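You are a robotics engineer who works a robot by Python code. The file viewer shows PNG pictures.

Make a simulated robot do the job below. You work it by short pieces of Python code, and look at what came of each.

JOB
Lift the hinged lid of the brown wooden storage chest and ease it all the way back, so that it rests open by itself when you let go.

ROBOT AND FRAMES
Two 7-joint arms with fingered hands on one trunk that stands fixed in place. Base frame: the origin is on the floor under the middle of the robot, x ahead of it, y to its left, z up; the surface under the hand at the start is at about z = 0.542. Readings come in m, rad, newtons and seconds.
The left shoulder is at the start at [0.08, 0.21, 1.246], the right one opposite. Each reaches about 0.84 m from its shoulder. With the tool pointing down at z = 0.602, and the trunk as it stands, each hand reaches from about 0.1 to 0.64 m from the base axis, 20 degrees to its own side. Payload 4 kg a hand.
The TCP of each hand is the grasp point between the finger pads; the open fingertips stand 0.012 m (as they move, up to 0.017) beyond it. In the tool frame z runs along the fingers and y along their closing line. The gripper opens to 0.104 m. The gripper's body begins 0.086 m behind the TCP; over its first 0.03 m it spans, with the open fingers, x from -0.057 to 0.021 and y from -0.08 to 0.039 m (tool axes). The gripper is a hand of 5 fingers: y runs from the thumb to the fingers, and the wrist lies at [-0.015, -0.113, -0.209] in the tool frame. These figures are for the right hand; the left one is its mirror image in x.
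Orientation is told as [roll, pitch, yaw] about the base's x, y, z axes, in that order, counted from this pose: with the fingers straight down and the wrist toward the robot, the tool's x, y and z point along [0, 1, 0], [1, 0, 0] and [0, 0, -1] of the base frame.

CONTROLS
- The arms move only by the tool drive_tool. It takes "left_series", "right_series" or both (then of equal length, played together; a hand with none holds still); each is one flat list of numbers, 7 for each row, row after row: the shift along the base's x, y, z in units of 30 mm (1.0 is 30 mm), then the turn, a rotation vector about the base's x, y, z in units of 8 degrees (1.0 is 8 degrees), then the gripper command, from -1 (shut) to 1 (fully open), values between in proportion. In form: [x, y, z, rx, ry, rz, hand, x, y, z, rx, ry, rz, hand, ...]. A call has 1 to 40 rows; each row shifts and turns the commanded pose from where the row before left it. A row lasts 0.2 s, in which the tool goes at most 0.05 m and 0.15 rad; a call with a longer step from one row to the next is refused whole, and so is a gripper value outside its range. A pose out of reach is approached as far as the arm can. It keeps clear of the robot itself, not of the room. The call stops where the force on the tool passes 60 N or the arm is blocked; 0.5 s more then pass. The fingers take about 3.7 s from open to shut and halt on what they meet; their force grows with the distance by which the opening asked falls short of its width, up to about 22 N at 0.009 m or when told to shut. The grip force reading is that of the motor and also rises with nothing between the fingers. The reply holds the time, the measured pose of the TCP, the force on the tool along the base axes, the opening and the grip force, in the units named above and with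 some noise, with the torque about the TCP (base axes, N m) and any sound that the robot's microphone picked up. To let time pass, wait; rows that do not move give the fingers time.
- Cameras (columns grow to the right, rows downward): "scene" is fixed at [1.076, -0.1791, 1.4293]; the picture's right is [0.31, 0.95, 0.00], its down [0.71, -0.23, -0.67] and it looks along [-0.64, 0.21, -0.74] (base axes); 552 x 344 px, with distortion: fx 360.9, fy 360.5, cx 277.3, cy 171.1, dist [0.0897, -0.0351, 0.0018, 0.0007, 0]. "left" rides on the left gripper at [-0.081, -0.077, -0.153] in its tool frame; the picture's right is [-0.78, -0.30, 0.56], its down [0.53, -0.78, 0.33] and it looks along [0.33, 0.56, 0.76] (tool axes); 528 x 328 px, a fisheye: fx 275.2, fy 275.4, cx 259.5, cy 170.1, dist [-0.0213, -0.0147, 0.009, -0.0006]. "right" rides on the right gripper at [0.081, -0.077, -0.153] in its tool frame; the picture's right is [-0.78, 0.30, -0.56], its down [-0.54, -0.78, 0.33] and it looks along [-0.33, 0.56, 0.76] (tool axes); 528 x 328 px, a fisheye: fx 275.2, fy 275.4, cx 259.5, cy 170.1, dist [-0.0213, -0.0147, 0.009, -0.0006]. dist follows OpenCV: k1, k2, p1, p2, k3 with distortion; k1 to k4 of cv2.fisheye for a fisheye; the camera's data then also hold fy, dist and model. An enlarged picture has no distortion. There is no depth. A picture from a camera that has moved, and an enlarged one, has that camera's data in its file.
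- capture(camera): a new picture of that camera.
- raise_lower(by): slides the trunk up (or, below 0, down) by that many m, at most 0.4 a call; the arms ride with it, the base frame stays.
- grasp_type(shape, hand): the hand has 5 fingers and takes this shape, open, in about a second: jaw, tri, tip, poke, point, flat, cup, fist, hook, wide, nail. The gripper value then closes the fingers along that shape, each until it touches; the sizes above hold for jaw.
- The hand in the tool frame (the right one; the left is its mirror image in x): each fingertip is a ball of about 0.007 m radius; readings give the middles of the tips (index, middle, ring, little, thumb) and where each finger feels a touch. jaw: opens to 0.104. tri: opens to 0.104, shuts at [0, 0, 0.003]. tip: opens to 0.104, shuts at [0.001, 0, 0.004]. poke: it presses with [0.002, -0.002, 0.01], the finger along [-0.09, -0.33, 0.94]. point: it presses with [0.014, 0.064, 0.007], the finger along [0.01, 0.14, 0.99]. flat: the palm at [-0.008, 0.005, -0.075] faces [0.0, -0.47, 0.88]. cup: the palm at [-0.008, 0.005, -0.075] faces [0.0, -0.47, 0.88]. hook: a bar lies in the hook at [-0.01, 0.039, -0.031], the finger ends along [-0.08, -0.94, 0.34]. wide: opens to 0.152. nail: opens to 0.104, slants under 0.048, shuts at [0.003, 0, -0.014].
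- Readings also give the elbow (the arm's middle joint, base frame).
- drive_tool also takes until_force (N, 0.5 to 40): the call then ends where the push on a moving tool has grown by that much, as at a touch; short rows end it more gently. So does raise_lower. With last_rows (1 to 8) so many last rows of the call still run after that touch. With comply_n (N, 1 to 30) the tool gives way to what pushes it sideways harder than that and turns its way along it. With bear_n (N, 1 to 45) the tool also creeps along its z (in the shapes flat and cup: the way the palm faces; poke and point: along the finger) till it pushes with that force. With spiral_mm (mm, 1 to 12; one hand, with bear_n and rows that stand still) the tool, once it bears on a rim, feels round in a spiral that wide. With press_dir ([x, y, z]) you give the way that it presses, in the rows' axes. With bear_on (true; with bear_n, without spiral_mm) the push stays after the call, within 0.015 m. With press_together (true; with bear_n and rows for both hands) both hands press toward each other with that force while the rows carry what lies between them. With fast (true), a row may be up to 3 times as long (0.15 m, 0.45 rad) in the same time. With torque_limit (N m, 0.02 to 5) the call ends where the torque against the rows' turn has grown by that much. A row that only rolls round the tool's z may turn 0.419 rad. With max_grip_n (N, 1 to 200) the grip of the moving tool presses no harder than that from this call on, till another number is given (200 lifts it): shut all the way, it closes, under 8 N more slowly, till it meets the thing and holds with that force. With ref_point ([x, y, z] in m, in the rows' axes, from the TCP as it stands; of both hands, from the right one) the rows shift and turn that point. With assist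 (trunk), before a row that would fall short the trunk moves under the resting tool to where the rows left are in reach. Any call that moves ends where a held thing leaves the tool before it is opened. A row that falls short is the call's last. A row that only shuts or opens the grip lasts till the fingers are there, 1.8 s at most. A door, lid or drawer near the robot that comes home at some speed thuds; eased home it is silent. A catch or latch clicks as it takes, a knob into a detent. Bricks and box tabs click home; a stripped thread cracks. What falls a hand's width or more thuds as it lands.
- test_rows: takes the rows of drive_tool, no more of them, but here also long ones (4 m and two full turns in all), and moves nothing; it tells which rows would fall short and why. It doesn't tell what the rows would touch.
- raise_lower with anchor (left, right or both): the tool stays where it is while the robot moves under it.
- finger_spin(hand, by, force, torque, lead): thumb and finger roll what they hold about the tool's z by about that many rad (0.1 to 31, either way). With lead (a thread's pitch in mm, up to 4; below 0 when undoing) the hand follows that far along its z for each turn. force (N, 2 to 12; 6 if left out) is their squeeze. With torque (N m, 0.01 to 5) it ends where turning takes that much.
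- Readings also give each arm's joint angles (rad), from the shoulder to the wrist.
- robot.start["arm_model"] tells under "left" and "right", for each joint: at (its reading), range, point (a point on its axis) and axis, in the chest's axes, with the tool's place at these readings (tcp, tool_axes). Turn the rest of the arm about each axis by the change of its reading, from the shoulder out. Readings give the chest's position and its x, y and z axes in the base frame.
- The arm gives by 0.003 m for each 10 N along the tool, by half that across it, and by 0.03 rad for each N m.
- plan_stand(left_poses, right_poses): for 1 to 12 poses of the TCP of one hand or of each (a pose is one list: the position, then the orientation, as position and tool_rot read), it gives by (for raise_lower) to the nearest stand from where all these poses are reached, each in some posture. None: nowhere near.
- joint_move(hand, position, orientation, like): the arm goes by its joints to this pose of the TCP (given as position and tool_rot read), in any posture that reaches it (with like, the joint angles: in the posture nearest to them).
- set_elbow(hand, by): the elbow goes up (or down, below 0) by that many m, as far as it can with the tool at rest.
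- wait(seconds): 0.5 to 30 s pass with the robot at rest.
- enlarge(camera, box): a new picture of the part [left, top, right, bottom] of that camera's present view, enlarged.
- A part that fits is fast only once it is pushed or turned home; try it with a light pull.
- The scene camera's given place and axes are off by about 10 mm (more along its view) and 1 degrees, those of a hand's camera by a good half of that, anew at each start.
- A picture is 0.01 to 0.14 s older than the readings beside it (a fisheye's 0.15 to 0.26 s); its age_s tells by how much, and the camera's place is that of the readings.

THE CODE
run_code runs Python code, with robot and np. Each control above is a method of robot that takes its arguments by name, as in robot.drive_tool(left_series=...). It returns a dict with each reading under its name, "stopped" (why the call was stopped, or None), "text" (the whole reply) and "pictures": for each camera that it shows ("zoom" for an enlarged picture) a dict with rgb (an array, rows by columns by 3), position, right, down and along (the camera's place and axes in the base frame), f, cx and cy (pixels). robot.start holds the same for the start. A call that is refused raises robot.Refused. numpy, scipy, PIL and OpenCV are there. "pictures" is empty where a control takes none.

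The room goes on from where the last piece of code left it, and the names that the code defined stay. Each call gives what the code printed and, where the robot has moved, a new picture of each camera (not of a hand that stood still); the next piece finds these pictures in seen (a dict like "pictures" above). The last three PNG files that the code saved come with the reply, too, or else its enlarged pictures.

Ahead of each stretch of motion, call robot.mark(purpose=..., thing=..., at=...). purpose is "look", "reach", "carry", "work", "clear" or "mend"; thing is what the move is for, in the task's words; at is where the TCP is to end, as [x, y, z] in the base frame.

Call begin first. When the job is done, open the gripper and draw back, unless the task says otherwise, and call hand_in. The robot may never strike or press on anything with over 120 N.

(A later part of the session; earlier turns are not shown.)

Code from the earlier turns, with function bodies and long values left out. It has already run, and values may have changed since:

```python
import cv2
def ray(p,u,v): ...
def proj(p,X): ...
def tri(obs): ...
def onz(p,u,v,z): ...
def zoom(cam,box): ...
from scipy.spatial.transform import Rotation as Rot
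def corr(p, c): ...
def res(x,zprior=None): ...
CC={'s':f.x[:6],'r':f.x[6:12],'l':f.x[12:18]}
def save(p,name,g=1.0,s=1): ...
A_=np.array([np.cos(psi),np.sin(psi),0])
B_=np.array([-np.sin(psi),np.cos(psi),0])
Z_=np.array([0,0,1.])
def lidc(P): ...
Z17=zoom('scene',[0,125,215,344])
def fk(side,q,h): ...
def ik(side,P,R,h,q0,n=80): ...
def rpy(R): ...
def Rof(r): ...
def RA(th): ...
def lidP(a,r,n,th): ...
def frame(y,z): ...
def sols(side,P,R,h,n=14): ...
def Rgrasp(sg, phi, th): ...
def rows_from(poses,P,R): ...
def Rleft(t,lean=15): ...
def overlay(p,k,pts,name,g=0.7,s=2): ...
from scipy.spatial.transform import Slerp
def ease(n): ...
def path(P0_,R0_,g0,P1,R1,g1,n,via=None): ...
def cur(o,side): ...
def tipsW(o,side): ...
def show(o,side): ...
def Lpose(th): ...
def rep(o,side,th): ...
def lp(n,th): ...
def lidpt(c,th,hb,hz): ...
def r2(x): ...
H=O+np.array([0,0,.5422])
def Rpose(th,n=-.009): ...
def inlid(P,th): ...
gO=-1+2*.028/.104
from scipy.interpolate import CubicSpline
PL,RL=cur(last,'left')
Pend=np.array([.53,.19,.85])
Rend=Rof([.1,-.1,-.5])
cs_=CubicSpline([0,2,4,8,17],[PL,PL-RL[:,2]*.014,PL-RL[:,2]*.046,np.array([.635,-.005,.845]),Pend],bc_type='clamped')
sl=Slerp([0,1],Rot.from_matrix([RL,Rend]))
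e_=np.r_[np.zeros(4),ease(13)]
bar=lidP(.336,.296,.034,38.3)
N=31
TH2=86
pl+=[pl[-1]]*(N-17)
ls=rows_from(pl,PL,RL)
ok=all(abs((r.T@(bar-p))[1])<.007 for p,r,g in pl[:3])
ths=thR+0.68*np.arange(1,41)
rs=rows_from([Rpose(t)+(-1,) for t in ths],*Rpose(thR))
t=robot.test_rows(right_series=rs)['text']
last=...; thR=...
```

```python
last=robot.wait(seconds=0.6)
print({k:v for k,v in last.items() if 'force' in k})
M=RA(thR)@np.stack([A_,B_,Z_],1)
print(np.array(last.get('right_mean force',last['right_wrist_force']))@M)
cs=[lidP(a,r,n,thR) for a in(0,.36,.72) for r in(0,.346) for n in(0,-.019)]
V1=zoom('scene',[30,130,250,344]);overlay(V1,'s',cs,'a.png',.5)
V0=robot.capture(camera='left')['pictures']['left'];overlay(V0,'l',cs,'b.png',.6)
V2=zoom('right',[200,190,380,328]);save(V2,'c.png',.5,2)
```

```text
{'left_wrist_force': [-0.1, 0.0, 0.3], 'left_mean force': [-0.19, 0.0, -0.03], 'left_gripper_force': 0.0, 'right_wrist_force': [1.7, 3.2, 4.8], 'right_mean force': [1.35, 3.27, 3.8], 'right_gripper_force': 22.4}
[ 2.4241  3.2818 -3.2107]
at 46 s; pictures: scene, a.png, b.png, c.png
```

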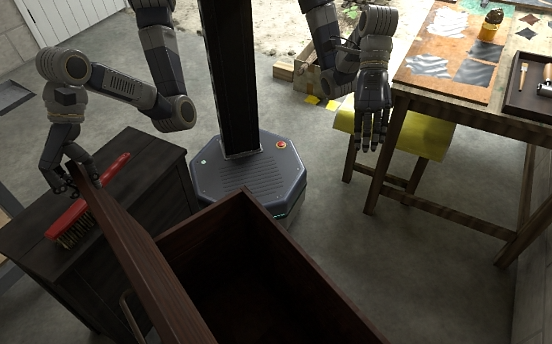

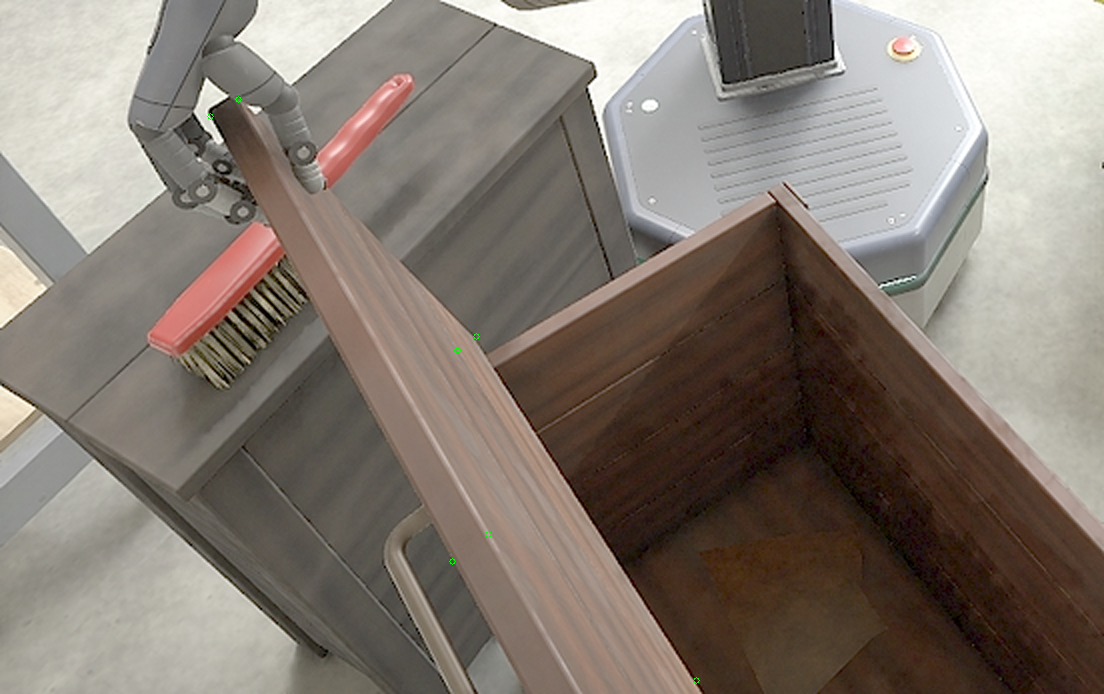

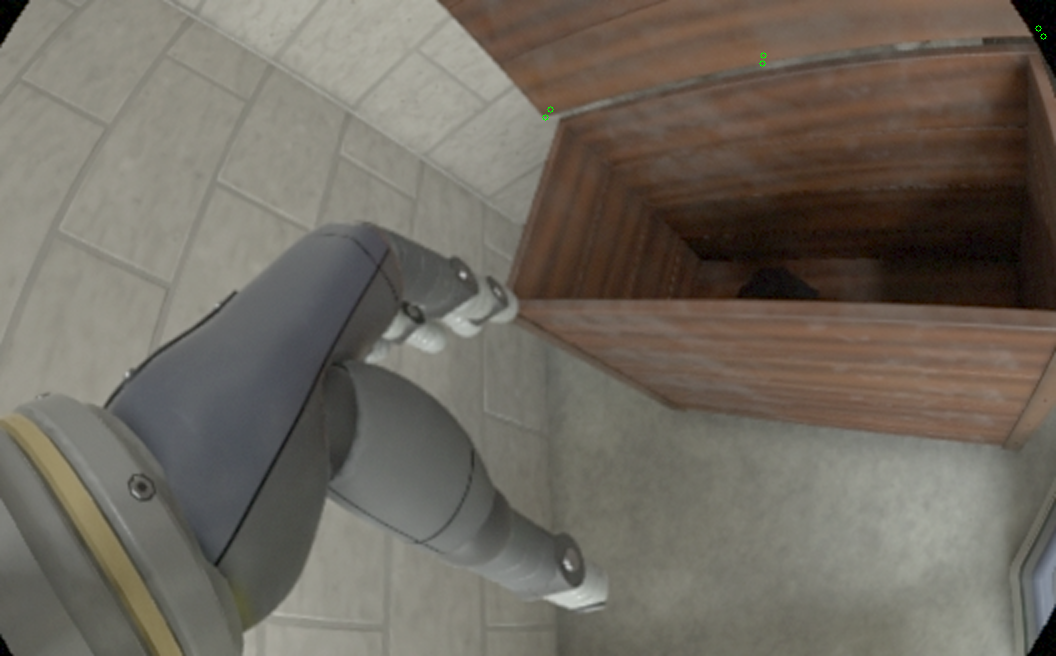

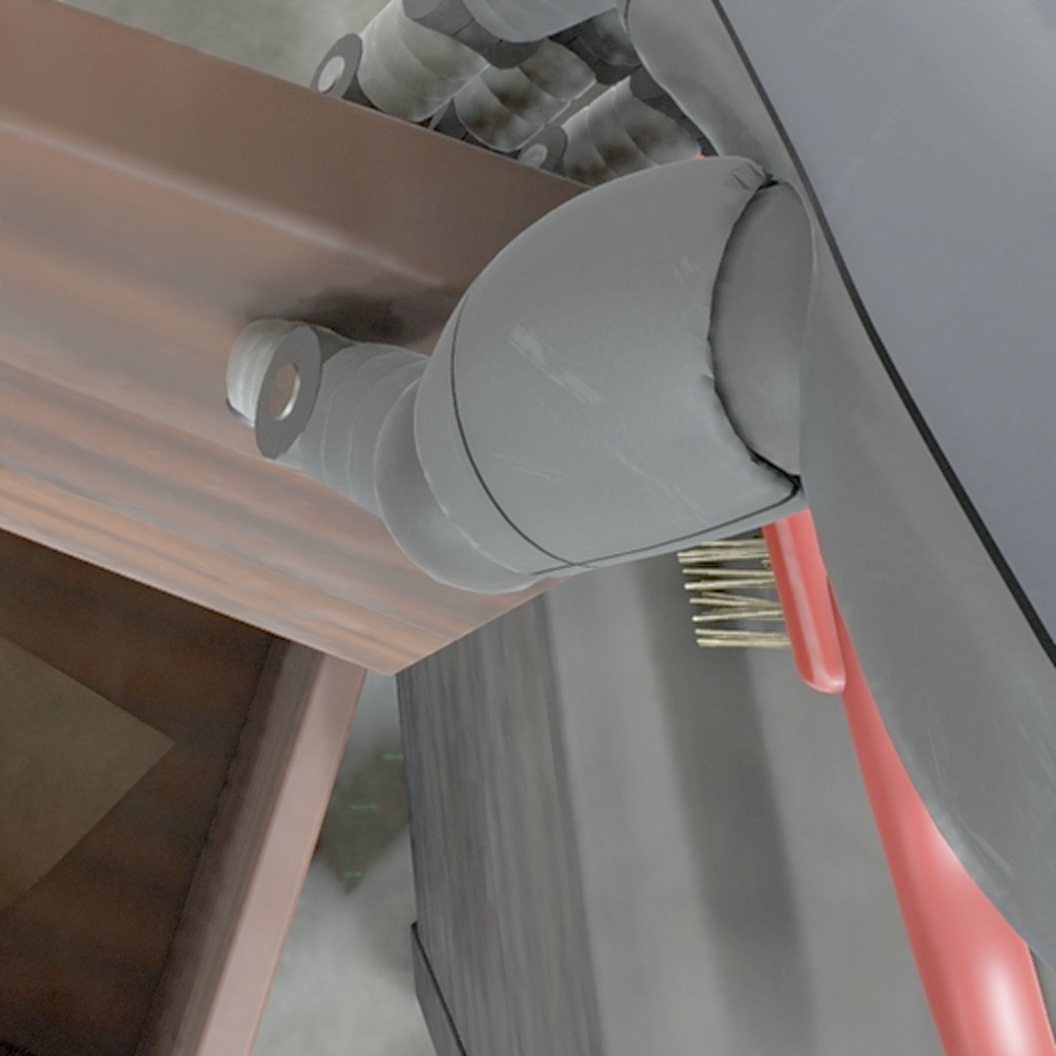

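```python
q=corr(V2,CC['r']);e1,e2=[lidc(onz(q,u/2,v/2,.645)) for u,v in((548,610),(600,1050))]
gap=-(e1[0]+(e2[0]-e1[0])*(-.018-e1[1])/(e2[1]-e1[1]));print(e1,e2,'gap',gap)
PR,RR=cur(last,'right')
Pend=lidP(-.07,.42,-.03,100);Rend=Rgrasp(1,35,100)
g1=-1+2*.045/.104
pw=[(PR,RR,g1)]+path(PR,RR,g1,Pend,Rend,.8,12,via=PR-RR[:,2]*.09)
rs=rows_from(pw,PR,RR)
t=robot.test_rows(right_series=rs)['text'];print(t,Pend)
if t.startswith('every row') and gap>.008:
    robot.mark(purpose='clear',thing='hinged lid of the brown wooden storage chest',at=[float(x) for x in Pend])
    last=robot.drive_tool(right_series=rs)
    print(last['text'])
```

```text
[-0.0241 -0.0165  0.645 ] [-0.0638  0.0752  0.645 ] gap 0.023399676541704613
every row is in reach
right fingertips at the last pose, as now bent (base frame): [[0.409, -0.469, 0.959], [0.399, -0.471, 0.945], [0.386, -0.474, 0.935], [0.368, -0.478, 0.928], [0.394, -0.443, 0.96]] [ 0.3982 -0.4571  0.961 ]
time_s: 50.8
left_position: [0.5298, 0.1892, 0.851]
left_tool_rot: [0.101, -0.096, -0.502]
left_wrist_force: [-0.5, 0.4, -0.2]
left_ft_torque: [0.02, -0.02, 0.0]
left_gripper_width: 0.0981
left_gripper_force: 0.1
left_shape: jaw
left_fingertips: [[-0.006, 0.0538, 0.0039], [0.0118, 0.0589, 0.0041], [0.0285, 0.0595, 0.0001], [0.0424, 0.0574, -0.0191], [0.0002, -0.06, 0.0027]]
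left_joint angles: [0.264, 0.682, -0.188, 1.852, 0.435, -1.789, -0.349]
left_elbow: [0.2451, 0.2602, 0.796]
right_position: [0.3973, -0.4585, 0.9557]
right_tool_rot: [0.959, 0.189, -1.212]
right_wrist_force: [0.1, 0.3, 0.2]
right_ft_torque: [-0.01, -0.02, 0.01]
right_gripper_width: 0.0963
right_gripper_force: 0.1
right_shape: jaw
right_fingertips: [[0.006, 0.0544, 0.0041], [-0.0114, 0.0534, 0.0038], [-0.0279, 0.0545, -0.0001], [-0.0427, 0.0505, -0.016], [-0.0001, -0.0547, 0.003]]
right_joint angles: [0.091, 1.412, 1.276, 2.122, -0.532, -2.018, -0.115]
right_elbow: [0.3763, -0.2202, 0.988]
right joints allow a turn about the tool's z of: [1.571, -0.698]
trunk travel left (down, up): [-0.415, 0.425]
chest position: [0.0026, -0.0003, 1.0395]
chest axes: [[1.0, 0.0, -0.0025], [0.0, 1.0, 0.0004], [0.0025, -0.0004, 1.0]]
at 51 s; pictures: scene, right
```

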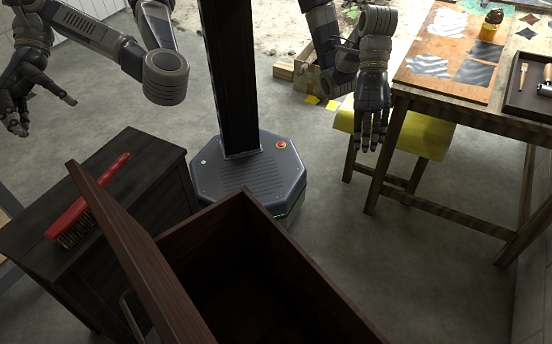

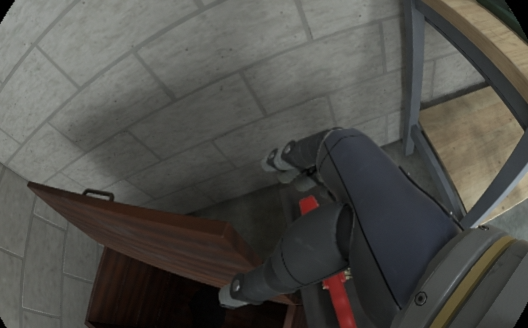

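```python
last=robot.wait(seconds=2)
print([l for l in last['text'].split('\n') if not l.startswith(('left','right','chest','trunk'))])
V3=zoom('scene',[30,130,250,344]);overlay(V3,'s',cs,'a.png',.5)
def g_(p): return cv2.cvtColor(p['rgb'],cv2.COLOR_RGB2GRAY).astype(np.float32)
print('lid shift px',cv2.phaseCorrelate(g_(V1)[220:340,170:290],g_(V3)[220:340,170:290]))
V4=zoom('scene',[0,125,215,344])
print('brush shift px',cv2.phaseCorrelate(g_(Z17)[95:205,60:150],g_(V4)[95:205,60:150]))
```

```text
['time_s: 52.8']
lid shift px ((-0.0023365001393145235, -0.018132676824812677), 0.994418340921402)
brush shift px ((-0.1710039462615569, -0.014724342248420896), 0.7455049643693147)
at 53 s; pictures: scene, a.png
```

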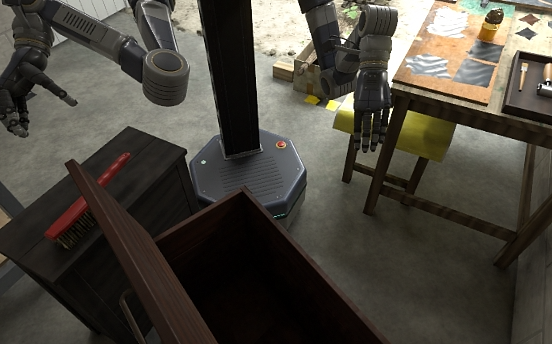

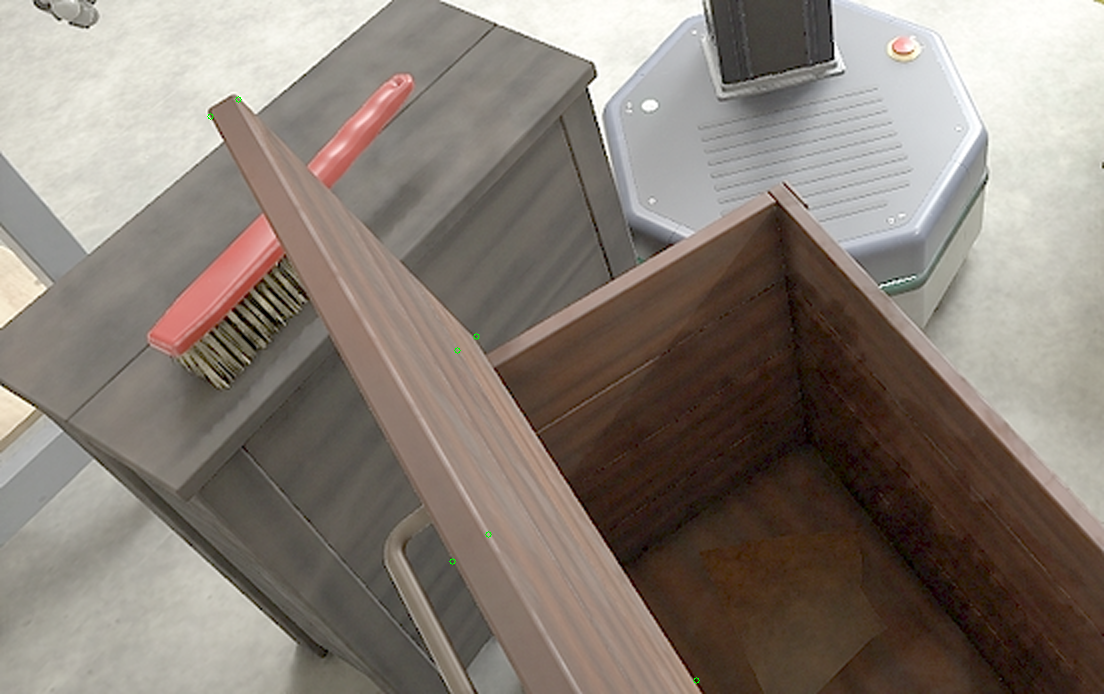

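Request:
hand_in()

```text
Handed in.
```

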